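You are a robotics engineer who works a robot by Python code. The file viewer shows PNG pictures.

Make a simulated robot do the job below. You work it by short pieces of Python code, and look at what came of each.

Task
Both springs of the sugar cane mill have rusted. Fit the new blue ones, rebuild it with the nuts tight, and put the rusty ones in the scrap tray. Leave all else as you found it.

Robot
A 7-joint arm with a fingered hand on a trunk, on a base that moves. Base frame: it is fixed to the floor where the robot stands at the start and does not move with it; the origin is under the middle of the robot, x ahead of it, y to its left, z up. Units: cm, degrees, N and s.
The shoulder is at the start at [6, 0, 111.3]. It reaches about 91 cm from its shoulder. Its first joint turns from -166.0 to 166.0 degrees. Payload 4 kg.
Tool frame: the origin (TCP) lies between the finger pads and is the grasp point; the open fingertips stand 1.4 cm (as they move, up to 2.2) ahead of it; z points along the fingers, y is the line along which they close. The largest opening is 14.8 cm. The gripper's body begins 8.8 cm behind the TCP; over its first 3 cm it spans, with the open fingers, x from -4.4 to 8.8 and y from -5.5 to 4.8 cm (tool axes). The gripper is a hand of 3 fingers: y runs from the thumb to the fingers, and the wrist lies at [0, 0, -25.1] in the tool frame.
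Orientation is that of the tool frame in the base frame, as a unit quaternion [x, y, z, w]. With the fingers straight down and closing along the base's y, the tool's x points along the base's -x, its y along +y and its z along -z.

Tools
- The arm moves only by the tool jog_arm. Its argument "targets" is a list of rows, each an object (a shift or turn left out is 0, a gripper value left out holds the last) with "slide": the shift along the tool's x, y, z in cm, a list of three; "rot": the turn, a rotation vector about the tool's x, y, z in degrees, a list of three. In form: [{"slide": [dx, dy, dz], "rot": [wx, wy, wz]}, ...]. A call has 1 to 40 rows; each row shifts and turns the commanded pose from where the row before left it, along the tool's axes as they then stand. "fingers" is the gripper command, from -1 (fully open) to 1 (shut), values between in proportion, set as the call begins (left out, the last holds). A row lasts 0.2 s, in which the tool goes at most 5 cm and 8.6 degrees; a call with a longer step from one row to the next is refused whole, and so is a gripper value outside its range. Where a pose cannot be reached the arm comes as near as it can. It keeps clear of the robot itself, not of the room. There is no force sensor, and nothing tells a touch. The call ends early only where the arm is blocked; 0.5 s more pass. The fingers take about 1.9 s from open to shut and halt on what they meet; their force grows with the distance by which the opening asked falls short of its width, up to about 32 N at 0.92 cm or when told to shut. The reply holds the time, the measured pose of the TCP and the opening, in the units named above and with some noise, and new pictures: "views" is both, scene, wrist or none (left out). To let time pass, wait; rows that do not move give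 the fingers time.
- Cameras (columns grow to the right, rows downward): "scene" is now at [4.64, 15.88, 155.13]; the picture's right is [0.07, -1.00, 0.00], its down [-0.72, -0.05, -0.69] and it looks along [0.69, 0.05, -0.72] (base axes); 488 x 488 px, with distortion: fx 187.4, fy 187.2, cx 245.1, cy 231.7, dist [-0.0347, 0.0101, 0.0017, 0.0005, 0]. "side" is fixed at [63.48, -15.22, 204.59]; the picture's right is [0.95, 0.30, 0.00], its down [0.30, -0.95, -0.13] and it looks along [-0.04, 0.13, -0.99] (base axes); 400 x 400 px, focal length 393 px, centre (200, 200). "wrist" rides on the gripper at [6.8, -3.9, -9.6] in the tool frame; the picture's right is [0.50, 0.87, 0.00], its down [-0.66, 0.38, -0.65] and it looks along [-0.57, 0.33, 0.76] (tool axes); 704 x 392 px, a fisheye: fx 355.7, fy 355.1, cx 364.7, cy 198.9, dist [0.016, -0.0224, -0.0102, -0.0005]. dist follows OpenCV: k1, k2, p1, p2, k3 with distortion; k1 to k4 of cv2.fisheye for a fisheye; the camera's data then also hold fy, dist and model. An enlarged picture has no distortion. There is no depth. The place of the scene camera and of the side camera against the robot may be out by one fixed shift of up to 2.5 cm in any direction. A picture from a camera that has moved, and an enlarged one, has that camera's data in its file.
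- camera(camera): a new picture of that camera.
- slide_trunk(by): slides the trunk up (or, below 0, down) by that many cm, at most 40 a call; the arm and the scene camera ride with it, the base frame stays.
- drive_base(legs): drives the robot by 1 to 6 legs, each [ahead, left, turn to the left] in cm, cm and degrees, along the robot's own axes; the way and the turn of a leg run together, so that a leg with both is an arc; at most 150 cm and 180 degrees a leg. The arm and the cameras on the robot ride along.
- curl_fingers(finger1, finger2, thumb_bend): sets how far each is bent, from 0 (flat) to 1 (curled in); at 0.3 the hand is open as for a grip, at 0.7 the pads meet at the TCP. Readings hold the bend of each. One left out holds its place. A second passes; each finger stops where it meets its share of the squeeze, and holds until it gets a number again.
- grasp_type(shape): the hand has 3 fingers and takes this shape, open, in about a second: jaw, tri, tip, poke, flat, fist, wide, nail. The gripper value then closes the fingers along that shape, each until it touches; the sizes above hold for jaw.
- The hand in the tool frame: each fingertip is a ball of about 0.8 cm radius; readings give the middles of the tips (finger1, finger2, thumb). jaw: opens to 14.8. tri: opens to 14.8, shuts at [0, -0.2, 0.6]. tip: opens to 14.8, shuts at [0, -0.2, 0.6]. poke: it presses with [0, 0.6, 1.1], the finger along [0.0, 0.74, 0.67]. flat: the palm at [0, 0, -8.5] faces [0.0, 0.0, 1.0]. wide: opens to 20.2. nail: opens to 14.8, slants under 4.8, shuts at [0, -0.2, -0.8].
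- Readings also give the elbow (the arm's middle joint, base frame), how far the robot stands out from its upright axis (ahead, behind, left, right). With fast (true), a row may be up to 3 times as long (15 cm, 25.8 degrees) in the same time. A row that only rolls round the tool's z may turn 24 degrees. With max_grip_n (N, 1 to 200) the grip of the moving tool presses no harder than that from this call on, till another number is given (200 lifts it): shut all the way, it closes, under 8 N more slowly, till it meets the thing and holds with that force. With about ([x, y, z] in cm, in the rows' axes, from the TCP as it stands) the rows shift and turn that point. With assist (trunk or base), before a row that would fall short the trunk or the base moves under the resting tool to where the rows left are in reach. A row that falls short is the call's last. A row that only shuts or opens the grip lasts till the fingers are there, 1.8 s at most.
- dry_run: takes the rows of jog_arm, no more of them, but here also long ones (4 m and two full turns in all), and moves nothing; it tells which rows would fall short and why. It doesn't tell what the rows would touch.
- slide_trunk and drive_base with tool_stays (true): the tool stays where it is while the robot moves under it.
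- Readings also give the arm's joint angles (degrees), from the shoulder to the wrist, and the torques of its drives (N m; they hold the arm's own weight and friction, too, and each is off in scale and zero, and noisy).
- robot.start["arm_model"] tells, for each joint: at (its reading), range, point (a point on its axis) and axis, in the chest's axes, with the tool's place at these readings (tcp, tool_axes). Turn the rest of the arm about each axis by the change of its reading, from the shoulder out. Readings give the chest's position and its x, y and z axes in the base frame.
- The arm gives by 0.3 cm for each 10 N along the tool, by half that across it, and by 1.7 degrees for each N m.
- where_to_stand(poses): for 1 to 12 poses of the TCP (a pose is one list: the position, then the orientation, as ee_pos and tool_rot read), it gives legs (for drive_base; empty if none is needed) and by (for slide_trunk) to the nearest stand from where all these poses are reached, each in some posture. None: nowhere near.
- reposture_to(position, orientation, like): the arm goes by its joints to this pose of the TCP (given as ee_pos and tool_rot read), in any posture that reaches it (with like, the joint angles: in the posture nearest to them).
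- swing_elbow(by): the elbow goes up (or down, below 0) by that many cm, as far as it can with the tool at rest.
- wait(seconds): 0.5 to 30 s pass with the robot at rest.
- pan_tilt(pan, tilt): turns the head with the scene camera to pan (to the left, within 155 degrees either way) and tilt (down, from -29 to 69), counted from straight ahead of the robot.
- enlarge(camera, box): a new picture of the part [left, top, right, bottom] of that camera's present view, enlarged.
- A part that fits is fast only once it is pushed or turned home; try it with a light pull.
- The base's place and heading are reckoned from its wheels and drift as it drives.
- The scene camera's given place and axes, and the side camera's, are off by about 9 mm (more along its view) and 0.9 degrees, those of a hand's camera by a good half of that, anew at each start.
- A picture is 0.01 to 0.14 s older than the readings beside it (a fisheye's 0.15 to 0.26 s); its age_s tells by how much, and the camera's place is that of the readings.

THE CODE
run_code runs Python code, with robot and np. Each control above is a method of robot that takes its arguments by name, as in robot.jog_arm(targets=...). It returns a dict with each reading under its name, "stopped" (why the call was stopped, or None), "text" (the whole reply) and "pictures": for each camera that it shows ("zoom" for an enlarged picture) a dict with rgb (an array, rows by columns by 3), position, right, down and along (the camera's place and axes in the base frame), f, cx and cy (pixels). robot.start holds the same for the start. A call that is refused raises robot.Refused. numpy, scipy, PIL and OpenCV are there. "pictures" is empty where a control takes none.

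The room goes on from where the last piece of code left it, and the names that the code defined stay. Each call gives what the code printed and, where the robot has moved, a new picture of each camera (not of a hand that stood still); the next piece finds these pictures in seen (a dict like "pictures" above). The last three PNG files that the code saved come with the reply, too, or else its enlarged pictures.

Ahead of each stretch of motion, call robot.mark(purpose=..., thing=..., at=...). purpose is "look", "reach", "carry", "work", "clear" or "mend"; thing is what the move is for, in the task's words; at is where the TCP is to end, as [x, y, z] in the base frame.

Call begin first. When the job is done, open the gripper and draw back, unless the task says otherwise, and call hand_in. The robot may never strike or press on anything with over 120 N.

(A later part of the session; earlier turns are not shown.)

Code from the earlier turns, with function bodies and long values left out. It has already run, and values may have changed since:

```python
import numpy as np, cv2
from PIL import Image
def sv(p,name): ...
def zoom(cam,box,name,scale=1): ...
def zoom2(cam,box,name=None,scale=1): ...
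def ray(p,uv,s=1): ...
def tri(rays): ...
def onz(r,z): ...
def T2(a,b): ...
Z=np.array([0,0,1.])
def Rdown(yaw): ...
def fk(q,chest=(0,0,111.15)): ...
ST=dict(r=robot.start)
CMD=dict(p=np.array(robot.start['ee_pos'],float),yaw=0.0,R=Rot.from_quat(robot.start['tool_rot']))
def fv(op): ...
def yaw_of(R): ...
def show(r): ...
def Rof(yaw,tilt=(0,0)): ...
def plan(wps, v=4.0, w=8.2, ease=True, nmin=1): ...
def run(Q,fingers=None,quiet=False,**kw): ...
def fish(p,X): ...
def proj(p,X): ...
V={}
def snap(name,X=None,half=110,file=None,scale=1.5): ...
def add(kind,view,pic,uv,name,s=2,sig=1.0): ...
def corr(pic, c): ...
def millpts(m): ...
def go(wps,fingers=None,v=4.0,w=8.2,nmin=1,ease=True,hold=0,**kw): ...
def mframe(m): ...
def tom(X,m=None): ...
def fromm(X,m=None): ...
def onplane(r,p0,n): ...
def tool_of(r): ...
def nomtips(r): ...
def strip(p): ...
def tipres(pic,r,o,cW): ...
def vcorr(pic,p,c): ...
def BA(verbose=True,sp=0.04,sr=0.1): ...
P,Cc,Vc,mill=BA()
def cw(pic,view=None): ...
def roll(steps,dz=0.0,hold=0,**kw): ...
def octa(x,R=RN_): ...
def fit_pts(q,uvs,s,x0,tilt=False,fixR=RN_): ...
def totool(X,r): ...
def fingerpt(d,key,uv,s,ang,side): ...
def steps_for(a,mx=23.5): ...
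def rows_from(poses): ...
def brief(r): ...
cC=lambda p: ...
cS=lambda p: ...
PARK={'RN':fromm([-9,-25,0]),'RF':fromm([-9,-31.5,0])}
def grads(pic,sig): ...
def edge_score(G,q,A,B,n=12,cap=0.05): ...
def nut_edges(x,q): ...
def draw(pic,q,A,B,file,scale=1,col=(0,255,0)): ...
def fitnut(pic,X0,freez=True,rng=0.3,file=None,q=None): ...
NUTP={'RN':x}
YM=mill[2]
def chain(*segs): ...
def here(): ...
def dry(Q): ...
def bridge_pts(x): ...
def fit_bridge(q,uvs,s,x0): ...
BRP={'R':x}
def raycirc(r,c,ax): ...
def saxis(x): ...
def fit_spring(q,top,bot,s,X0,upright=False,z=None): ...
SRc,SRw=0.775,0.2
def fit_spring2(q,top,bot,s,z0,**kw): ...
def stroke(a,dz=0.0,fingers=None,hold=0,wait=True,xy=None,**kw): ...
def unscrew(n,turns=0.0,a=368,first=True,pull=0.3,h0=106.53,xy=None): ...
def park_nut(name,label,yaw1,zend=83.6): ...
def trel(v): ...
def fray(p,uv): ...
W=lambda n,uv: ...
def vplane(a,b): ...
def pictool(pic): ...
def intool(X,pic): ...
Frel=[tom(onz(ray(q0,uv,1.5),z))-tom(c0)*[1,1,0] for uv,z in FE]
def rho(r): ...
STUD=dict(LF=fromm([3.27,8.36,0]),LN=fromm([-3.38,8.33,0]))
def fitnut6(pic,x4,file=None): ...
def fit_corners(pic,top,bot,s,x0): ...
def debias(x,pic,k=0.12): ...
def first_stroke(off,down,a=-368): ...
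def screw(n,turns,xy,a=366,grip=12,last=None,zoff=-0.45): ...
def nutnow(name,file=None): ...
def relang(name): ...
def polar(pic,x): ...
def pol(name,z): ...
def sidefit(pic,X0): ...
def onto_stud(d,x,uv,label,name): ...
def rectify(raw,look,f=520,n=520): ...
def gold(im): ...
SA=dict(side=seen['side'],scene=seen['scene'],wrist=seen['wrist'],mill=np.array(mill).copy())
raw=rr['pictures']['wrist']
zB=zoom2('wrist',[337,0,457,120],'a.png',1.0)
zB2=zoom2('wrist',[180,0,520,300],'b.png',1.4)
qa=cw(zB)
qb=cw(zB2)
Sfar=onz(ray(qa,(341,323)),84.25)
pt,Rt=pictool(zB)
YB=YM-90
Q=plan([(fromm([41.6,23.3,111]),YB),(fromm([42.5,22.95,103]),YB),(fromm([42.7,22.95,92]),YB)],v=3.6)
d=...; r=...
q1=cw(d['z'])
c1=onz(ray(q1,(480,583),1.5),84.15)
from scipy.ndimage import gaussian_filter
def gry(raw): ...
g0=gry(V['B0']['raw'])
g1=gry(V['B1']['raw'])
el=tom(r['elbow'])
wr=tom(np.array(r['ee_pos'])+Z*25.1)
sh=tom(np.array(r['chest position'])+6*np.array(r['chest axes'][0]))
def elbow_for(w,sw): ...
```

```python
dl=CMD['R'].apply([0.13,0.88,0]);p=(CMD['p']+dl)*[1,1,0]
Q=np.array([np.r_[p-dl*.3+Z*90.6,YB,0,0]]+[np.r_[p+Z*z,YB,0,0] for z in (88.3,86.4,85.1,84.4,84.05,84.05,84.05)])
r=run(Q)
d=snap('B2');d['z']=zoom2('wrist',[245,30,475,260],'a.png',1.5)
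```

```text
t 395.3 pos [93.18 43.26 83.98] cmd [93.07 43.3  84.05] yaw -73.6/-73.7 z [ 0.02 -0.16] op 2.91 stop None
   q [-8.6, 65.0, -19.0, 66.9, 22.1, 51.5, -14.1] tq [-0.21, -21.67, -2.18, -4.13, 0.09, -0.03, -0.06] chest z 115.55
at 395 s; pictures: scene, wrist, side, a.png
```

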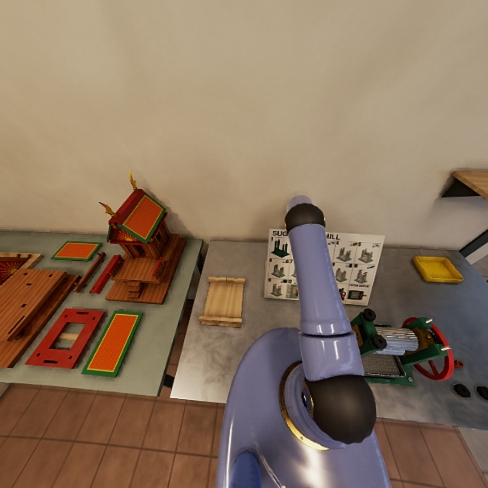

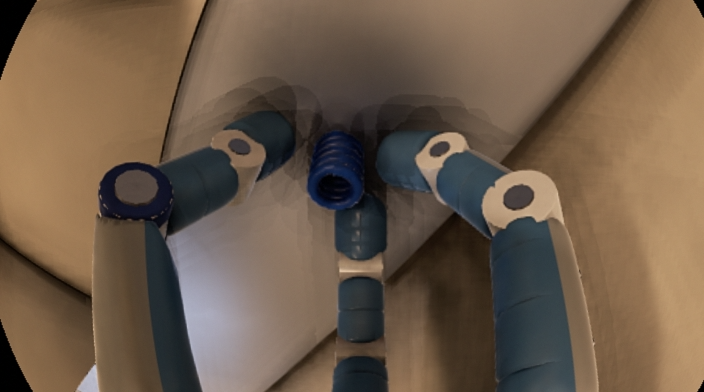

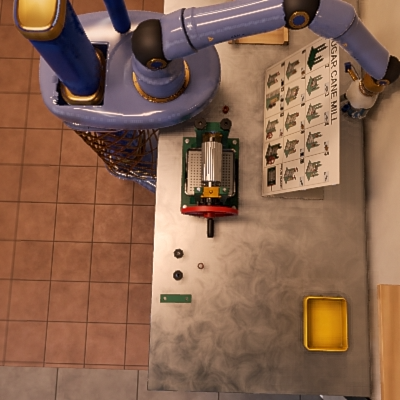

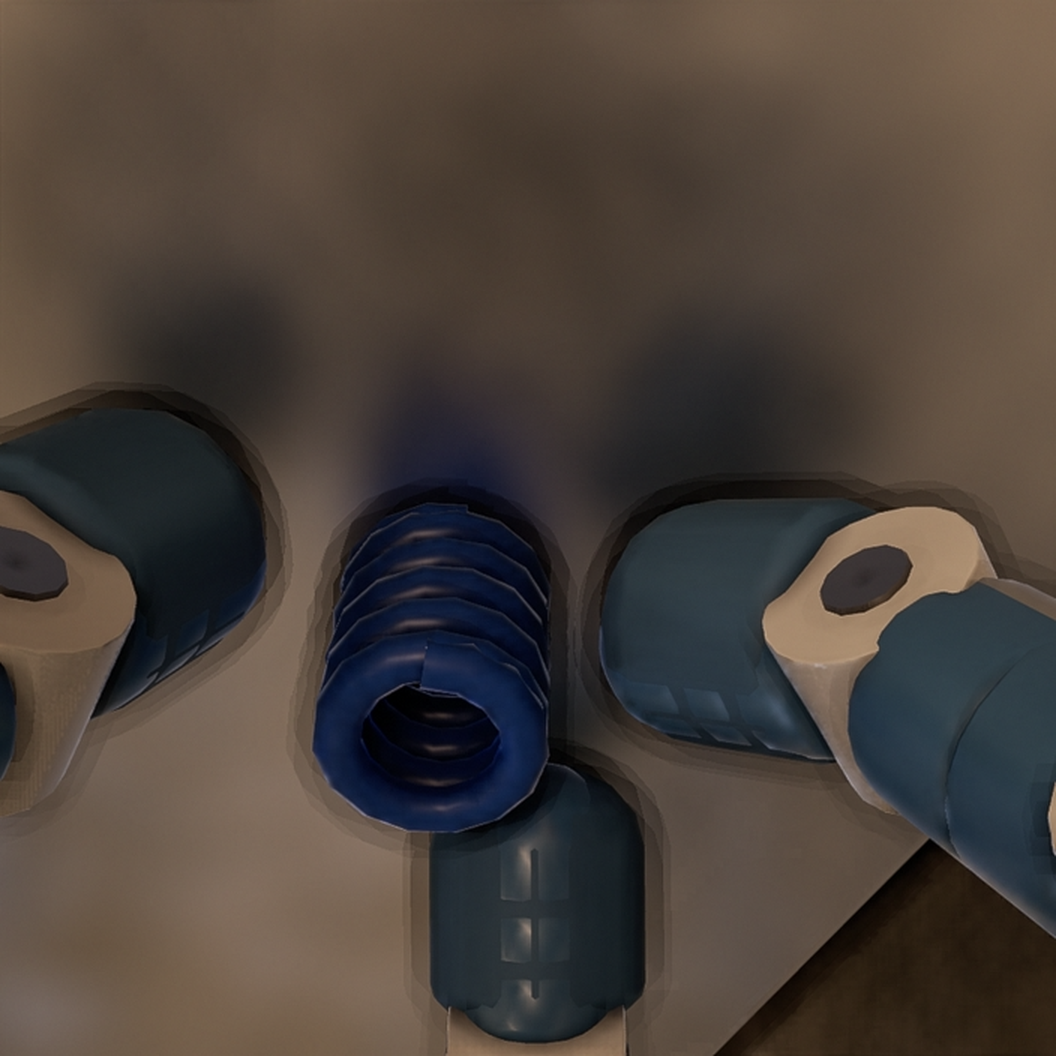

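```python
q2=cw(d['z']);c2=onz(ray(q2,(431,735),1.5),84.15);print('in tool',intool(c2,d['z']))
r=robot.curl_fingers(finger1=0.695,finger2=0.695,thumb_bend=0.622);ST['r']=r;print(r['fingertips'],r['bend']);show(r)
d=snap('B3');d['z']=zoom2('wrist',[245,30,475,260],'a.png',1.5)
```

```text
in tool [-0.01 -0.9  -0.16]
[[0.94, 0.57, 0.58], [-0.76, 0.49, 0.63], [0.01, -2.34, 0.63]] [0.69, 0.69, 0.62]
t 396.6 pos [93.18 43.25 83.99] cmd [93.07 43.3  84.05] yaw -73.6/-73.7 z [ 0.02 -0.16] op 1.42 stop None
   q [-8.6, 65.0, -19.0, 66.9, 22.1, 51.5, -14.1] tq [-0.09, -20.96, -1.97, -4.38, 0.1, 0.02, -0.08] chest z 115.55
at 397 s; pictures: scene, wrist, side, a.png
```

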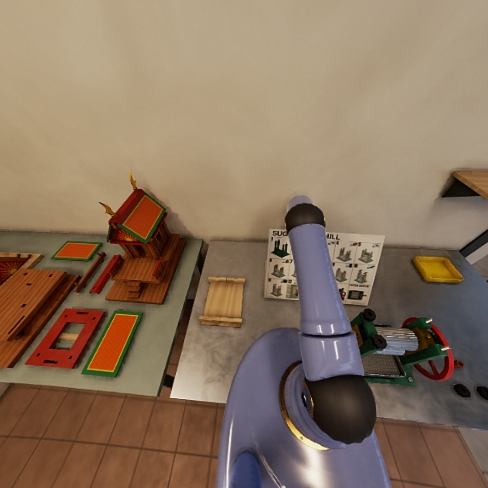

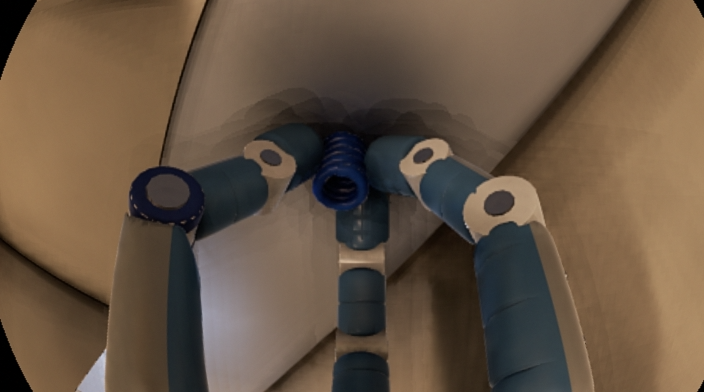

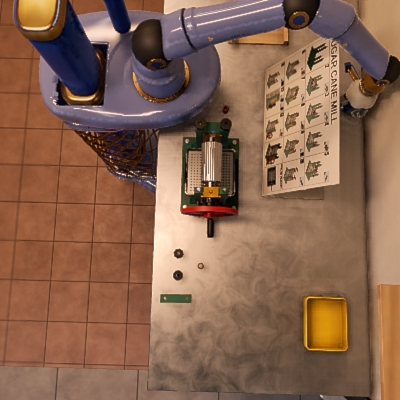

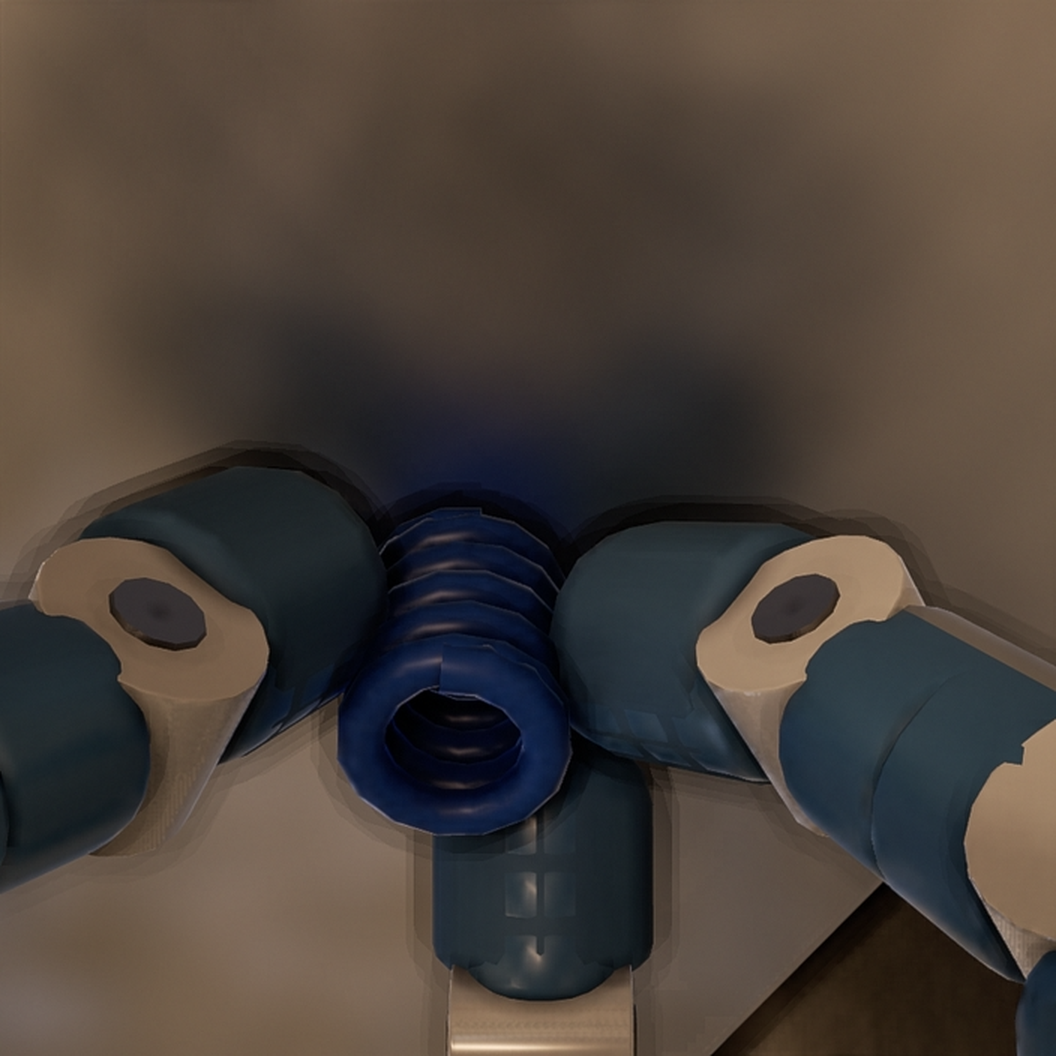

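```python
pm=tom(CMD['p']);print(pm)
hd=np.radians(16.1);ch=np.array([30.6,26.8,0]);rob=lambda x,y,z: ch+np.array([x*np.cos(hd)-y*np.sin(hd),x*np.sin(hd)+y*np.cos(hd),z])
Q=plan([(fromm([pm[0]-.15,pm[1],87.5]),YB),(fromm([42.5,23,96]),YB),(fromm([42.0,23.2,109]),YB),(fromm([37.5,24,114.8]),YB+6),(fromm([29,25.6,114.8]),YB+45),(rob(38,4.2,111.5),YM)],v=4.2)
print(np.round([np.r_[tom(k[:3]),k[3]] for k in Q],1))
if dry(Q):
    robot.mark(purpose='carry',thing='far blue spring',at=[float(v) for v in fromm([0,-7.73,102.7])])
    r=run(np.vstack([Q,Q[-1:]]));print(r['elbow'],r['fingertips'],r['joints allow a turn about the tool\'s z of'])
    d=snap('B4');d['z']=zoom2('wrist',[245,30,475,260],'a.png',1.0)
```

```text
[43.58 23.08 84.05]
[[ 43.5  23.1  86.3 -73.7]
 [ 43.2  23.   90.3 -73.7]
 [ 42.6  23.   94.3 -73.7]
 [ 42.4  23.   98.4 -73.7]
 [ 42.3  23.1 102.4 -73.7]
 [ 42.2  23.1 106.5 -73.7]
 [ 41.6  23.3 110.4 -73.3]
 [ 39.3  23.7 113.7 -70.5]
 [ 36.1  24.2 114.8 -63.9]
 [ 34.2  24.6 114.8 -56. ]
 [ 32.7  24.8 114.8 -48.1]
 [ 31.3  25.1 114.8 -40.2]
 [ 29.8  25.4 114.8 -32.3]
 [ 28.   25.9 114.8 -24.4]
 [ 26.   26.4 114.5 -16.5]
 [ 24.   26.9 114.   -8.6]
 [ 21.8  27.5 113.3  -0.7]
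 [ 19.6  28.1 112.5   7.2]
 [ 17.9  28.6 111.9  13.2]
 [ 17.   28.9 111.5  16.3]]
20 every row is in reach
t 400.9 pos [ 65.97  41.24 111.62] cmd [ 65.94  41.37 111.5 ] yaw 16.7/16.3 z [0.32 0.16] op 1.42 stop None
   q [-18.3, -2.6, -10.9, 121.4, -0.5, 60.8, -82.8] tq [-0.01, -7.11, -0.07, -5.11, 0.16, 0.0, -0.09] chest z 115.33
[38.44, 28.67, 149.13] [[0.96, 0.58, 0.72], [-0.88, 0.57, 0.62], [-0.02, -2.3, 0.44]] [250.0, -90.0]
at 401 s; pictures: scene, wrist, side, a.png
```

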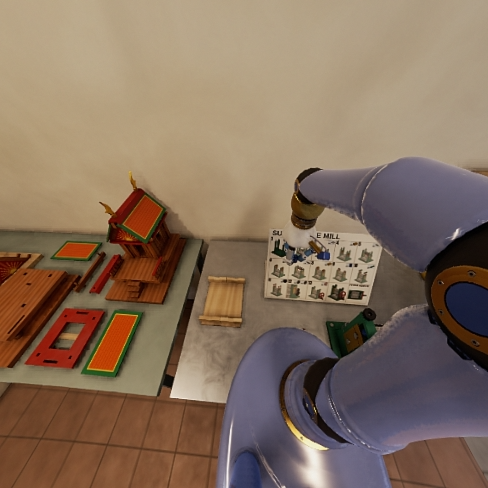

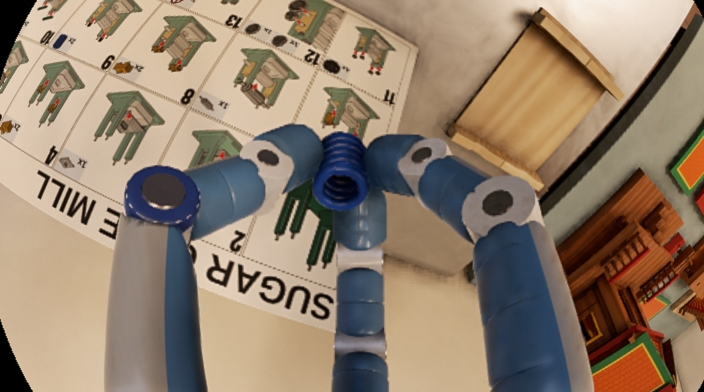

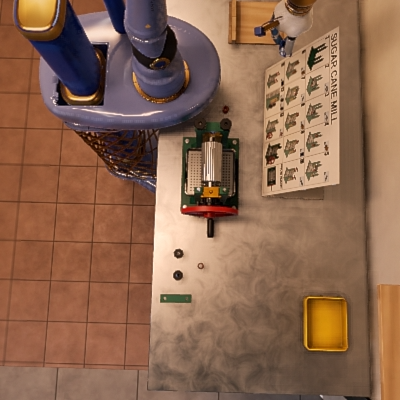

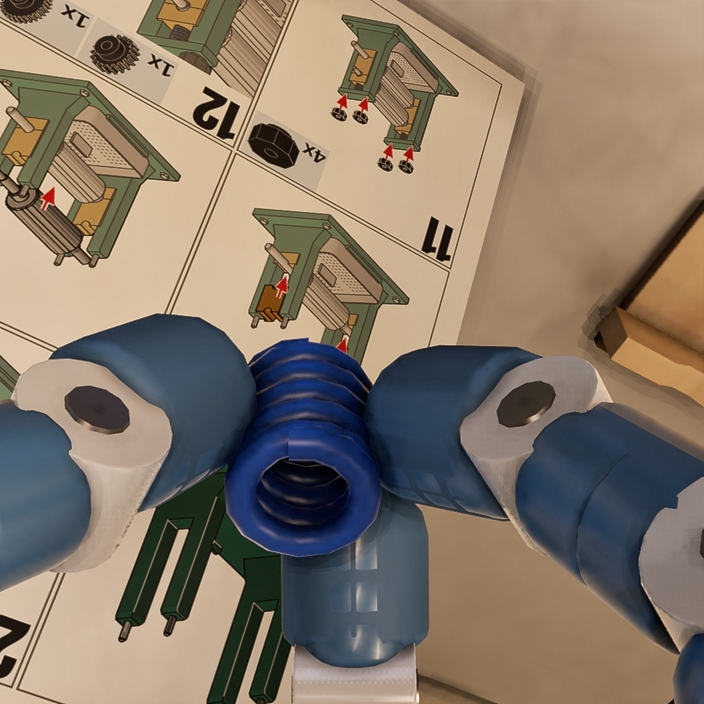

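```python
r=robot.drive_base(legs=[[-13,-3,0],[-4,-33.8,0]]);ST['r']=r;print(r['text'])
print(tom(r['ee_pos']),tom(r['chest position']))
```

```text
time_s: 404.7
ee_pos: [60.37, 1.72, 111.63]
tool_rot: [-0.146, 0.989, 0.002, 0.001]
opening: 1.42
shape: fingers
bend: [0.68, 0.69, 0.61]
fingertips: [[0.96, 0.58, 0.72], [-0.88, 0.57, 0.62], [-0.02, -2.3, 0.44]]
joint angles: [-18.2, -2.5, -10.9, 121.3, -0.4, 61.0, -82.7]
joint torques: [-0.07, -7.61, 0.33, -5.07, 0.14, 0.0, -0.1]
elbow: [32.97, -10.76, 149.16]
trunk travel left (down, up): [-58.9, 0.1]
robot x, y, heading: [24.9, -12.98, 16.4]
stands out: [43.2, 29.2, 33.3, 32.2]
chest position: [24.95, -12.87, 115.4]
chest axes: [[0.9584, 0.2854, 0.0001], [-0.2854, 0.9584, 0.0004], [0.0, -0.0004, 1.0]]
head pan, tilt: [4.2, 46.0]
[  0.51  -7.63 111.63] [-37.59 -11.66 115.4 ]
at 405 s; pictures: scene, wrist, side
```

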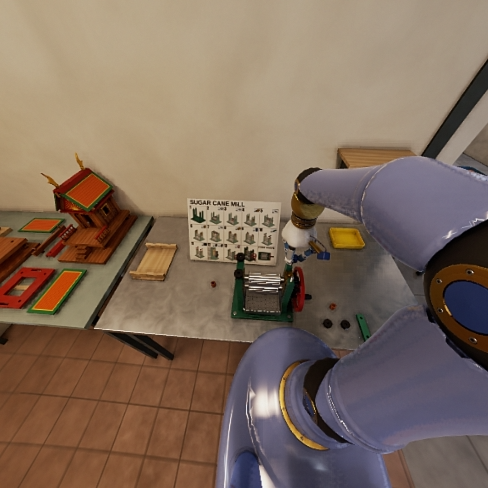

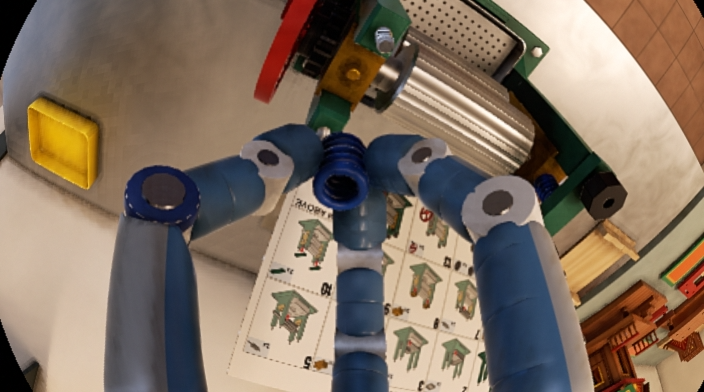

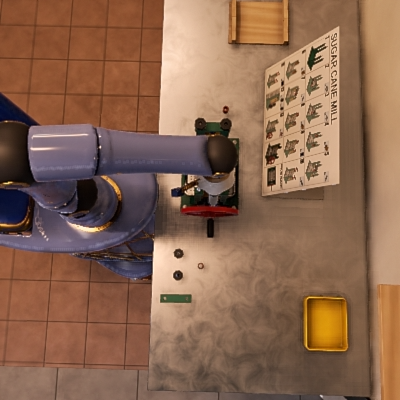

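```python
d=snap('M0');d['z']=zoom2('wrist',[280,0,440,160],'a.png',1.5);d['z2']=zoom2('wrist',[545,135,665,255],'b.png',1.0);d['z3']=zoom2('wrist',[245,30,475,260],'c.png',1.5)
print(pictool(d['z'])[0],yaw_of(pictool(d['z'])[1]))
print(mill,STUD,P.keys() if hasattr(P,'keys') else None)
print(Frel)
```

```text
[ 60.37   1.66 111.54] 16.79860341886141
[ 57.74   8.9   16.34   3.32   8.56 106.53] {'LF': array([58.52, 17.84,  0.  ]), 'LN': array([52.15, 15.94,  0.  ])} dict_keys(['LN', 'LF', 'RN', 'RF', 'bLF', 'bLN', 'bRN', 's1'])
[array([ -4.52,  -0.81, 103.37]), array([ -4.58,   0.9 , 103.1 ]), array([ -2.18,  -1.03, 103.1 ]), array([  2.55,  -1.31, 100.8 ])]
at 405 s; pictures: a.png, b.png, c.png
```

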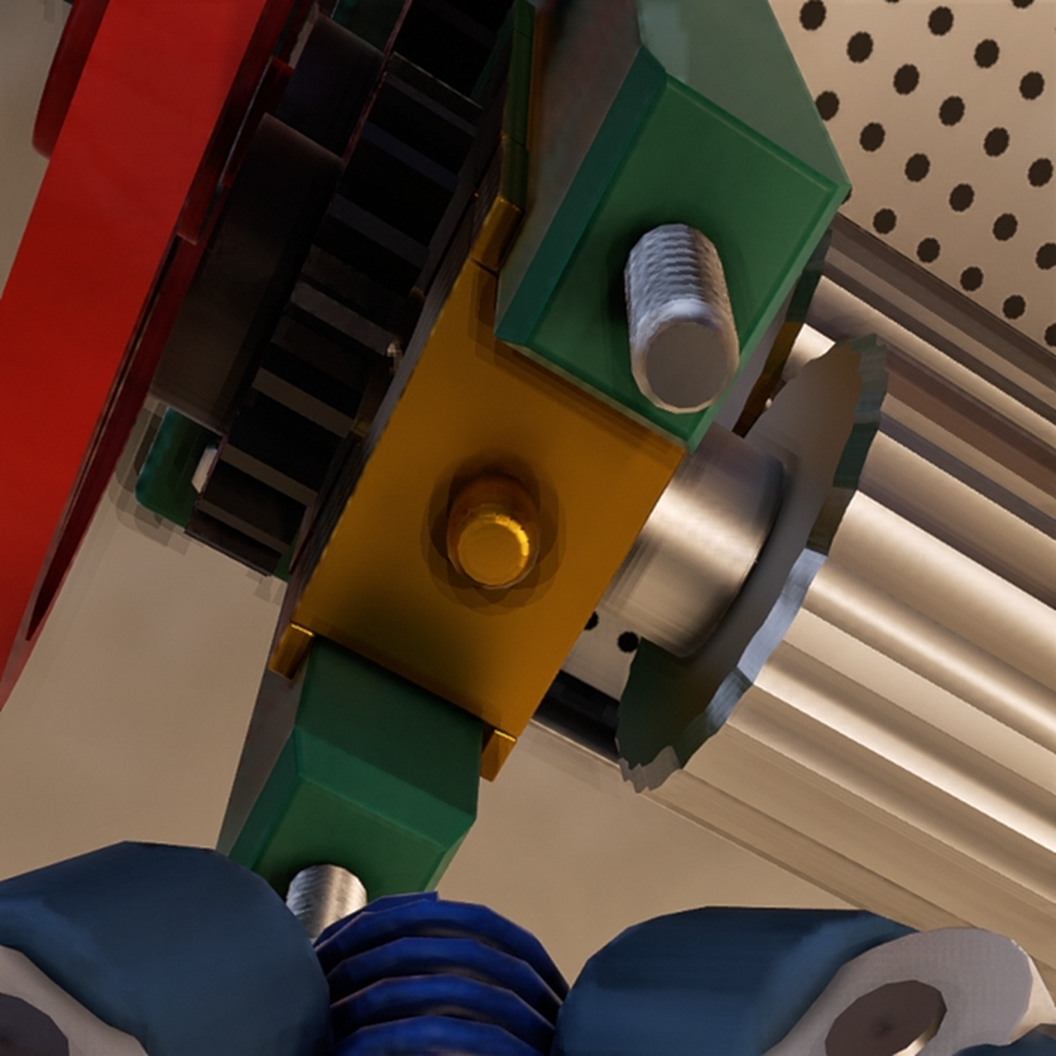

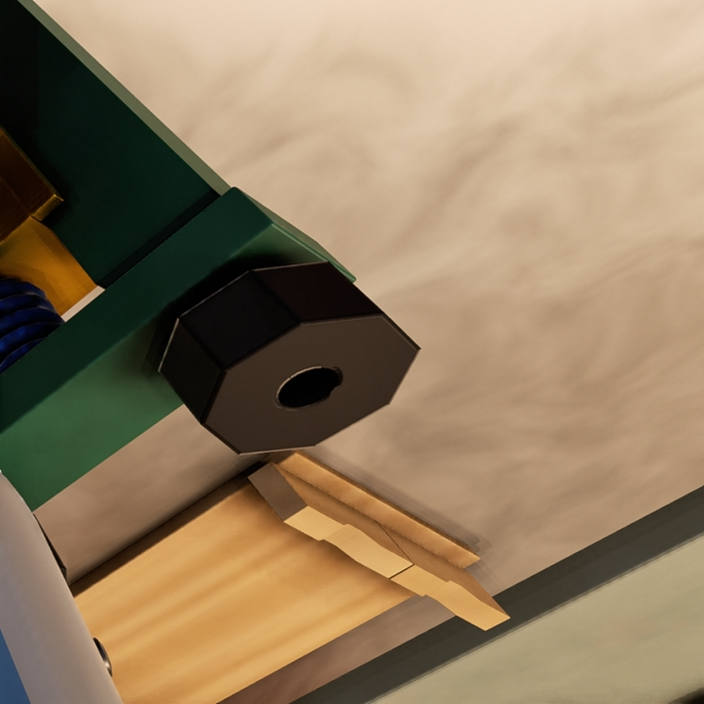

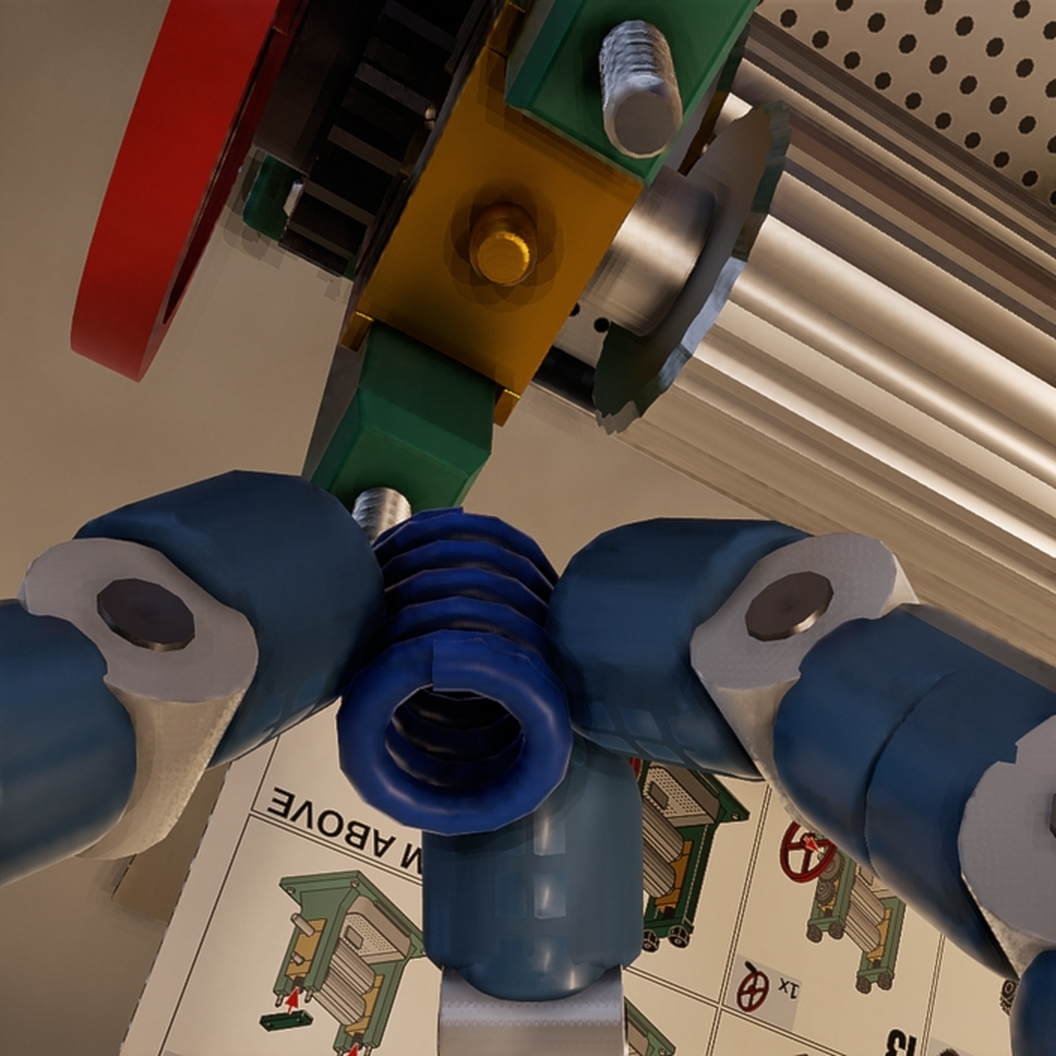

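```python
qa=cw(d['z']);qb=cw(d['z2']);qc=cw(d['z3'])
pin=onz(ray(qa,(492,548),1.5),101.7);stn=onz(ray(qa,(685,362),1.5),105.72);ln=onz(ray(qb,(310,388)),106.53)
print('pin',tom(pin),'RN stud',tom(stn),'LN nut',tom(ln))
top=[(338,728),(572,728),(452,835),(400,825),(510,820),(352,785),(558,785),(350,690),(565,690)];bot=[(450,508),(400,523),(505,522)]
x,b,e_=fit_spring2(qc,top,bot,1.5,111.85);print(x,b,e_,'top',intool(x[:3],d['z3']),'bot',intool(b,d['z3']))
print('bottom in mill',tom(b),'pin-bottom',pin-b)
```

```text
pin [  0.17  -8.41 101.7 ] RN stud [ -3.11  -8.48 105.72] LN nut [ -3.24   8.68 106.53]
[ 60.47   0.95 111.94  -1.82  -4.29] [ 60.65   0.87 109.5 ] 0.9332273396951196 top [ 0.11 -0.71 -0.4 ] bot [-0.04 -0.84  2.04]
bottom in mill [  0.54  -8.52 109.5 ] pin-bottom [-0.38  0.   -7.8 ]
at 405 s; pictures: none, as the robot has not moved
```

```python
CMD.update(p=np.array([60.34,1.82,111.5]),yaw=16.45,tilt=np.zeros(2),R=Rof(16.45))
mill=np.array(mill,float);mill[2]=16.7;mill[:2]=0;c0=pin-fromm([0,-8.58,101.7]);mill[:2]=c0[:2];YM=mill[2];_,e,l=mframe(mill);print(mill,tom(stn),tom(ln))
p=(CMD['p']+(pin-b))*[1,1,0]
r=run(np.array([np.r_[p+Z*z,CMD['yaw'],0,0] for z in (110,107.9,106.5,106,106,106)]))
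d=snap('M1');d['z']=zoom2('wrist',[245,30,475,260],'a.png',1.5)
```

```text
[ 57.8    9.09  16.7    3.32   8.56 106.53] [ -3.28  -8.62 105.72] [ -3.3    8.54 106.53]
t 405.9 pos [ 60.     1.94 106.19] cmd [ 59.96   1.82 106.  ] yaw 16.8/16.4 z [0.1  0.13] op 1.42 stop None
   q [-17.9, 1.7, -10.8, 127.6, 0.6, 50.6, -83.4] tq [-0.35, -8.58, 0.07, -4.41, 0.0, -0.01, -0.03] chest z 115.33
at 406 s; pictures: scene, wrist, side, a.png
```

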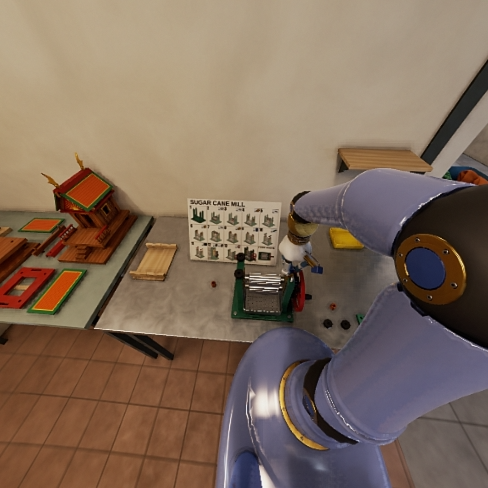

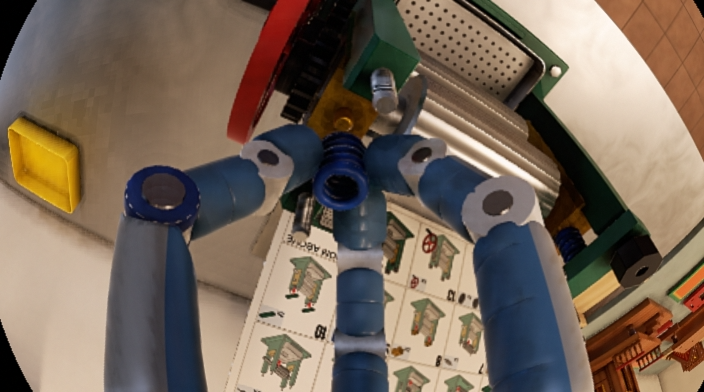

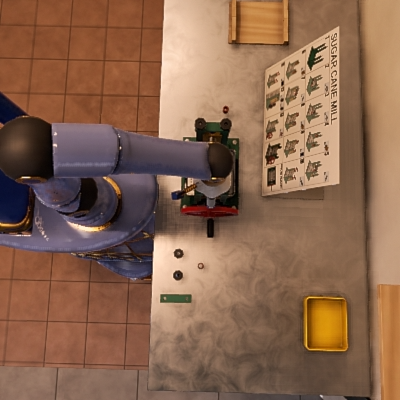

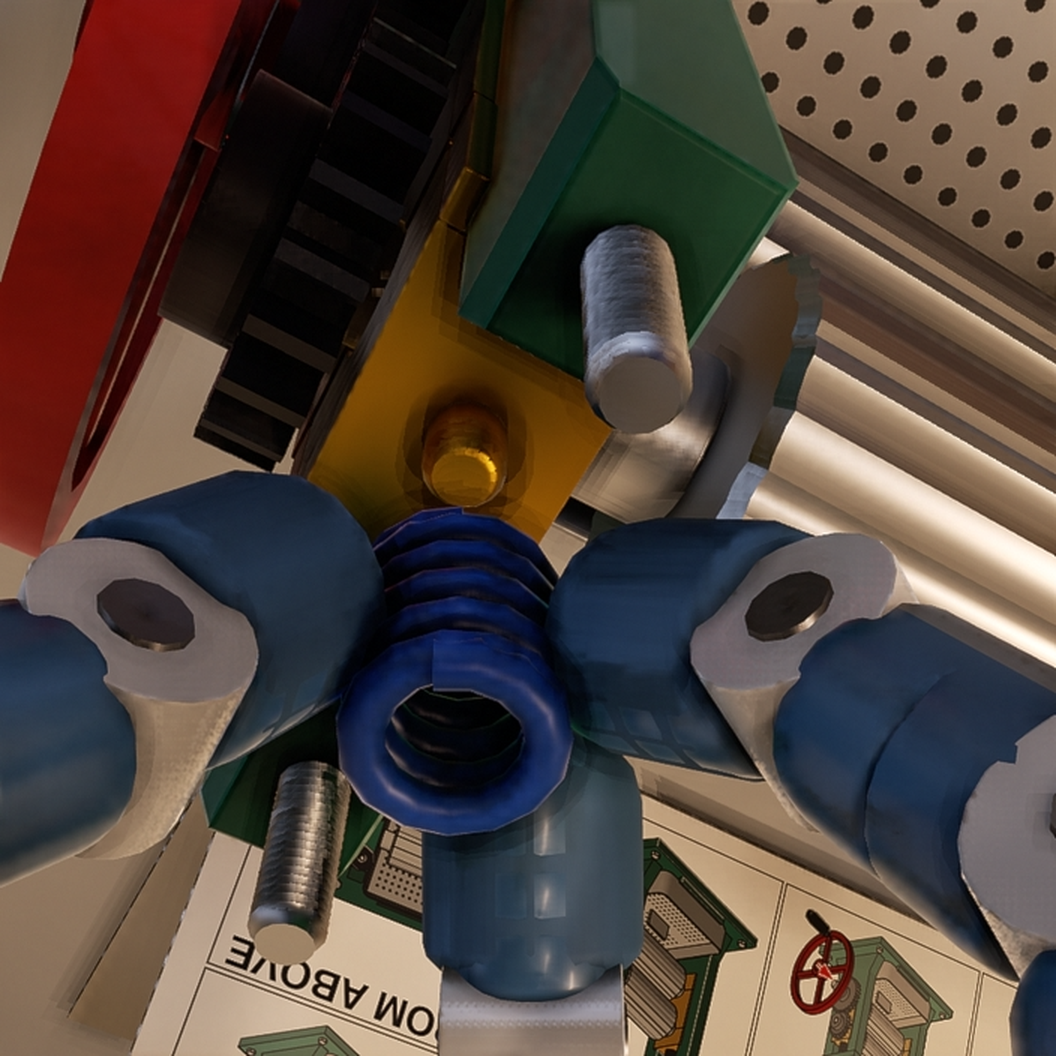

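```python
q=cw(d['z']);pt,Rt=pictool(d['z']);print(pt)
pin2=onz(ray(q,(464,474),1.5),101.7);sn=onz(ray(q,(638,392),1.5),105.72);sf=onz(ray(q,(286,944),1.5),105.72)
print('pin',tom(pin2),'studs',tom(sn),tom(sf),np.linalg.norm(sn-sf))
print(tri([ray(q,(464,474),1.5),ray(qa,(492,548),1.5)]),tri([ray(q,(638,392),1.5),ray(qa,(685,362),1.5)]))
x,b,e_=fit_spring2(q,top,bot,1.5,pt[2]+.35);print(x,b,'top',intool(x[:3],d['z']),'bot',intool(b,d['z']),'pin',intool(pin2,d['z']),'pin-b',pin2-b)
xu,bu,eu=fit_spring2(q,top,bot,1.5,pt[2]+.35,z=(pt[2]+.32,.04));print(xu,'bot',intool(bu,d['z']),eu,pin2-bu)
```

```text
[ 60.01   1.7  106.27]
pin [  0.12  -8.49 101.7 ] studs [ -3.15  -8.52 105.72] [  3.65  -8.47 105.72] 6.807348251853916
(array([ 60.02,   0.69, 102.52]), array([0.02, 0.02])) (array([ 56.99,  -0.32, 106.59]), array([0.01, 0.01]))
[ 60.11   0.99 106.66  -1.81  -4.2 ] [ 60.29   0.91 104.22] top [ 0.11 -0.71 -0.4 ] bot [-0.04 -0.84  2.04] pin [-0.13 -0.8   4.56] pin-b [ 0.07  0.08 -2.52]
[ 60.13   1.01 106.63  -2.    -4.  ] bot [-0.06 -0.83  2.08] 0.9798558854061411 [ 0.05  0.06 -2.49]
at 406 s; pictures: none, as the robot has not moved
```

```python
p=CMD['p']*[1,1,0]+[0.02,0.03,0]
r=run(np.array([np.r_[p+Z*z,CMD['yaw'],0,0] for z in (105.2,104.3,103.7,103.3,102.95,102.68,102.68,102.68)]))
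d=snap('M2');d['z']=zoom2('wrist',[245,30,475,260],'a.png',1.5)
```

```text
t 407.6 pos [ 60.     2.01 102.77] cmd [ 59.98   1.85 102.68] yaw 16.8/16.4 z [0.1  0.13] op 1.4 stop None
   q [-17.6, 5.6, -10.6, 130.2, 1.6, 44.1, -84.4] tq [-0.28, -7.83, 0.1, -3.08, 0.11, 0.27, -0.03] chest z 115.34
at 408 s; pictures: scene, wrist, side, a.png
```

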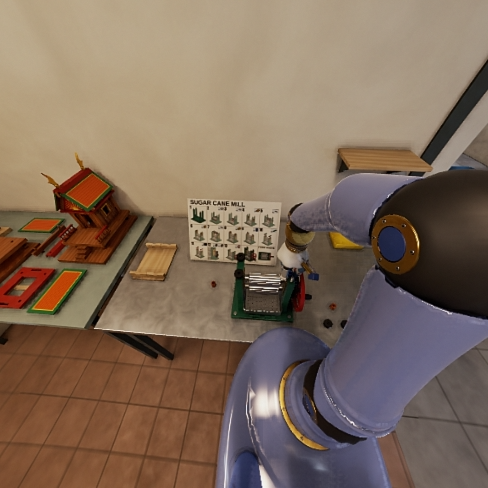

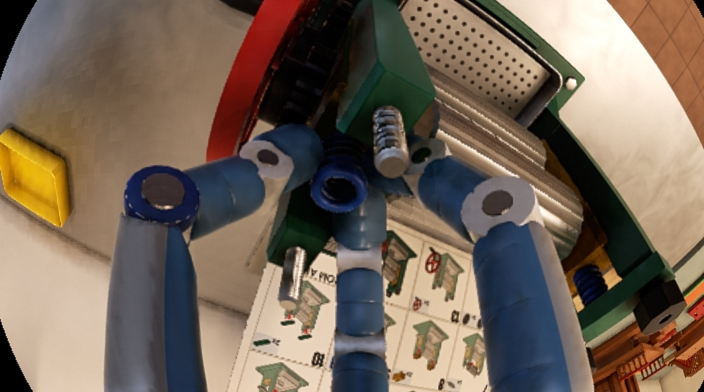

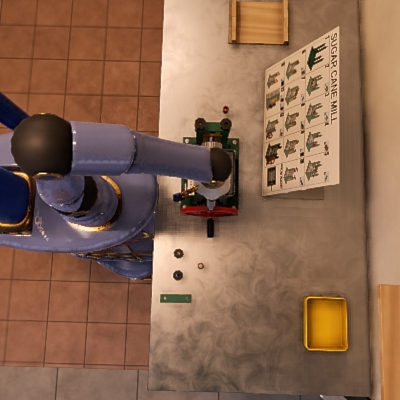

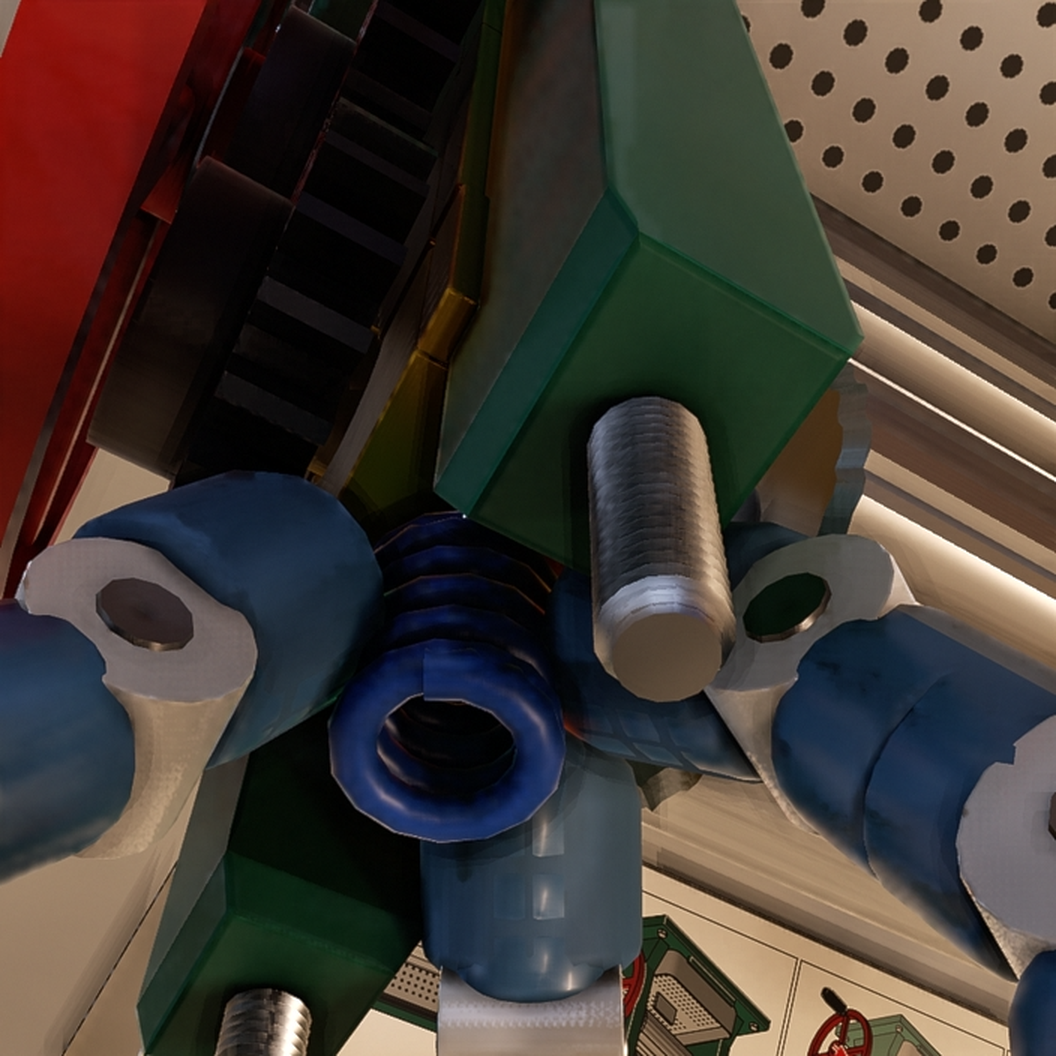

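```python
robot.mark(purpose='clear',thing='far blue spring',at=[60,1.85,108.5])
r=robot.curl_fingers(finger1=0.665,finger2=0.665,thumb_bend=0.58);ST['r']=r
p=CMD['p']*[1,1,0]
r=run(np.array([np.r_[p+Z*z,CMD['yaw'],0,0] for z in (103.6,105.4,107.4,108.6,108.6)]))
d=snap('M3');d['z']=zoom2('wrist',[270,20,440,190],'a.png',1.5)
print(BRP,NUTP,PARK)
```

```text
t 410.1 pos [ 60.04   1.77 108.74] cmd [ 59.98   1.85 108.6 ] yaw 16.8/16.4 z [0.21 0.15] op 2.73 stop None
   q [-17.5, -0.7, -10.3, 125.2, 0.0, 55.4, -83.0] tq [0.02, -7.46, -0.21, -5.04, 0.09, 0.09, -0.1] chest z 115.33
{'R': array([ 59.6 , -30.68,  83.17,  17.9 ,   0.28,   0.81]), 'L': array([43.6 , 34.38, 83.04, 16.6 , -0.06, -0.45])} {'RN': array([ 56.08, -17.55,  83.86,   6.65]), 'RF': array([ 58.01, -23.87,  83.9 ,  -0.9 ]), 'LN': array([42.64, 26.92, 83.95, 36.53]), 'LF': array([49.03, 28.51, 84.08,  8.43])} {'RN': array([ 56.13, -17.63,   0.  ]), 'RF': array([ 57.96, -23.86,   0.  ]), 'LN': array([42.57, 26.86,  0.  ]), 'LF': array([48.81, 28.68,  0.  ])}
at 410 s; pictures: scene, wrist, side, a.png
```

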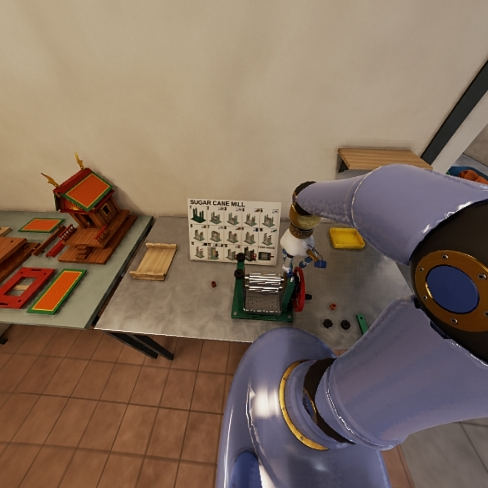

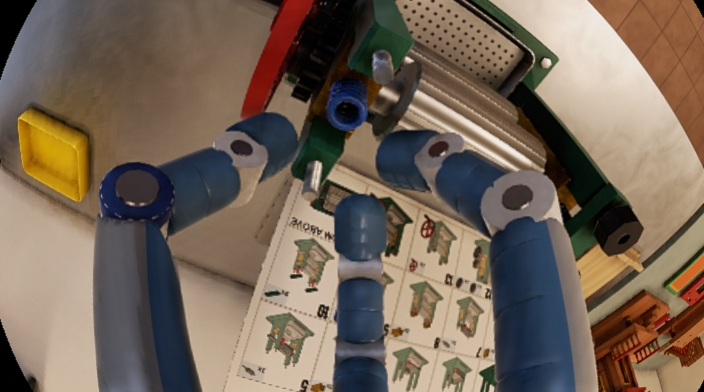

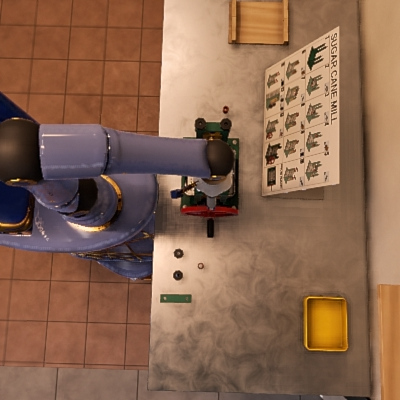

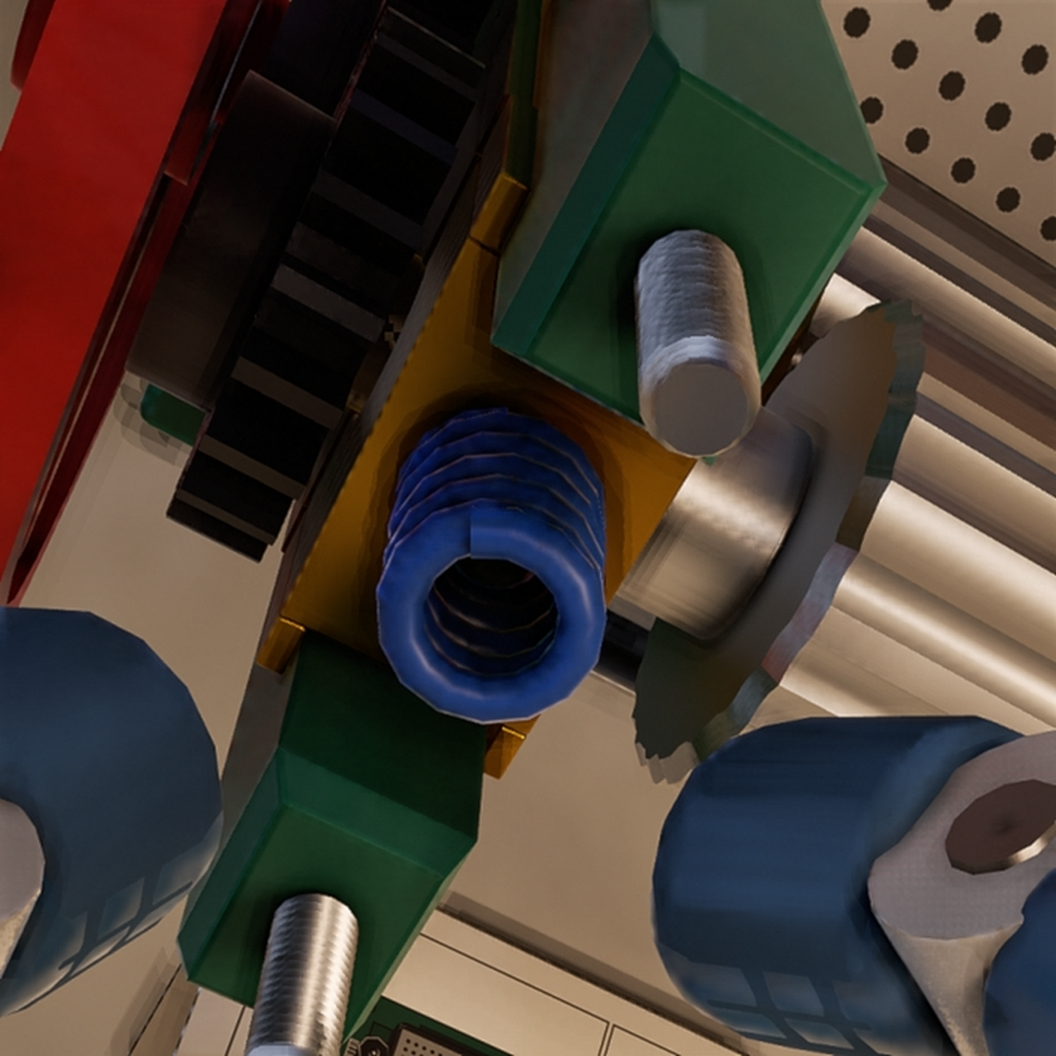

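```python
q=cw(d['z'])
print('spring top',tom(onz(ray(q,(491,612),1.5),103.0)),'stud',tom(onz(ray(q,(700,407),1.5),105.72)))
for F,uv in zip(Frel,[(680,68),(887,183),(493,342),(278,618)]):
    print(F,tom(onz(ray(q,uv,1.5),F[2]))-[0,-8.58,0])
A2M=lambda X: fromm(tom(np.r_[X[:2],X[2] if len(X)>2 else 0],SA['mill']))
Bc=A2M(BRP['R'][:3]);byaw=BRP['R'][3]+YM-SA['mill'][2];print(Bc,tom(Bc),byaw)
lb=np.array([-np.sin(np.radians(byaw)),np.cos(np.radians(byaw)),0])
tp=(Bc+.66*lb)*[1,1,0]
Q=plan([(fromm([-1,-14,108.6]),17),(fromm([-5.5,-28,102]),17.8),(tp+Z*92,byaw-.35),(tp+Z*88,byaw-.35)],v=4.2)
print(np.round([tom(k[:3]) for k in Q],1))
if dry(Q):
    robot.mark(purpose='reach',thing='right bridge',at=[float(tp[0]),float(tp[1]),83.5])
    r=run(np.vstack([Q,Q[-1:],Q[-1:]]),fingers=fv(5.1),max_grip_n=30)
    d=snap('M4');d['z']=zoom2('wrist',[230,0,490,260],'a.png',1.5)
```

```text
spring top [  0.04  -8.52 103.  ] stud [ -3.15  -8.55 105.72]
[ -4.52  -0.81 103.37] [ -4.35  -0.76 103.37]
[ -4.58   0.9  103.1 ] [ -4.4    0.97 103.1 ]
[ -2.18  -1.03 103.1 ] [ -1.99  -0.98 103.1 ]
[  2.55  -1.31 100.8 ] [  2.13  -1.27 100.8 ]
[ 59.91 -30.48  83.17] [ -9.35 -38.5   83.17] 18.264747870326453
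[[ -0.2  -9.7 108.6]
 [ -0.9 -13.6 108.6]
 [ -2.  -17.3 108.1]
 [ -3.1 -20.7 106.6]
 [ -4.2 -24.  104.7]
 [ -5.2 -27.1 102.6]
 [ -6.3 -30.2 100.5]
 [ -7.5 -33.3  98.4]
 [ -8.6 -36.1  95.9]
 [ -9.4 -37.8  92.5]
 [ -9.4 -37.8  89.6]
 [ -9.4 -37.8  88. ]]
12 every row is in reach
t 413.0 pos [ 59.81 -29.72  88.11] cmd [ 59.71 -29.85  88.  ] yaw 18.5/17.9 z [0.11 0.02] op 5.06 stop None
   q [38.9, 31.4, -11.7, 129.7, 18.2, 20.3, -157.9] tq [0.42, -13.71, -0.55, -1.92, 0.17, -0.09, -0.1] chest z 115.34
at 413 s; pictures: scene, wrist, side, a.png
```

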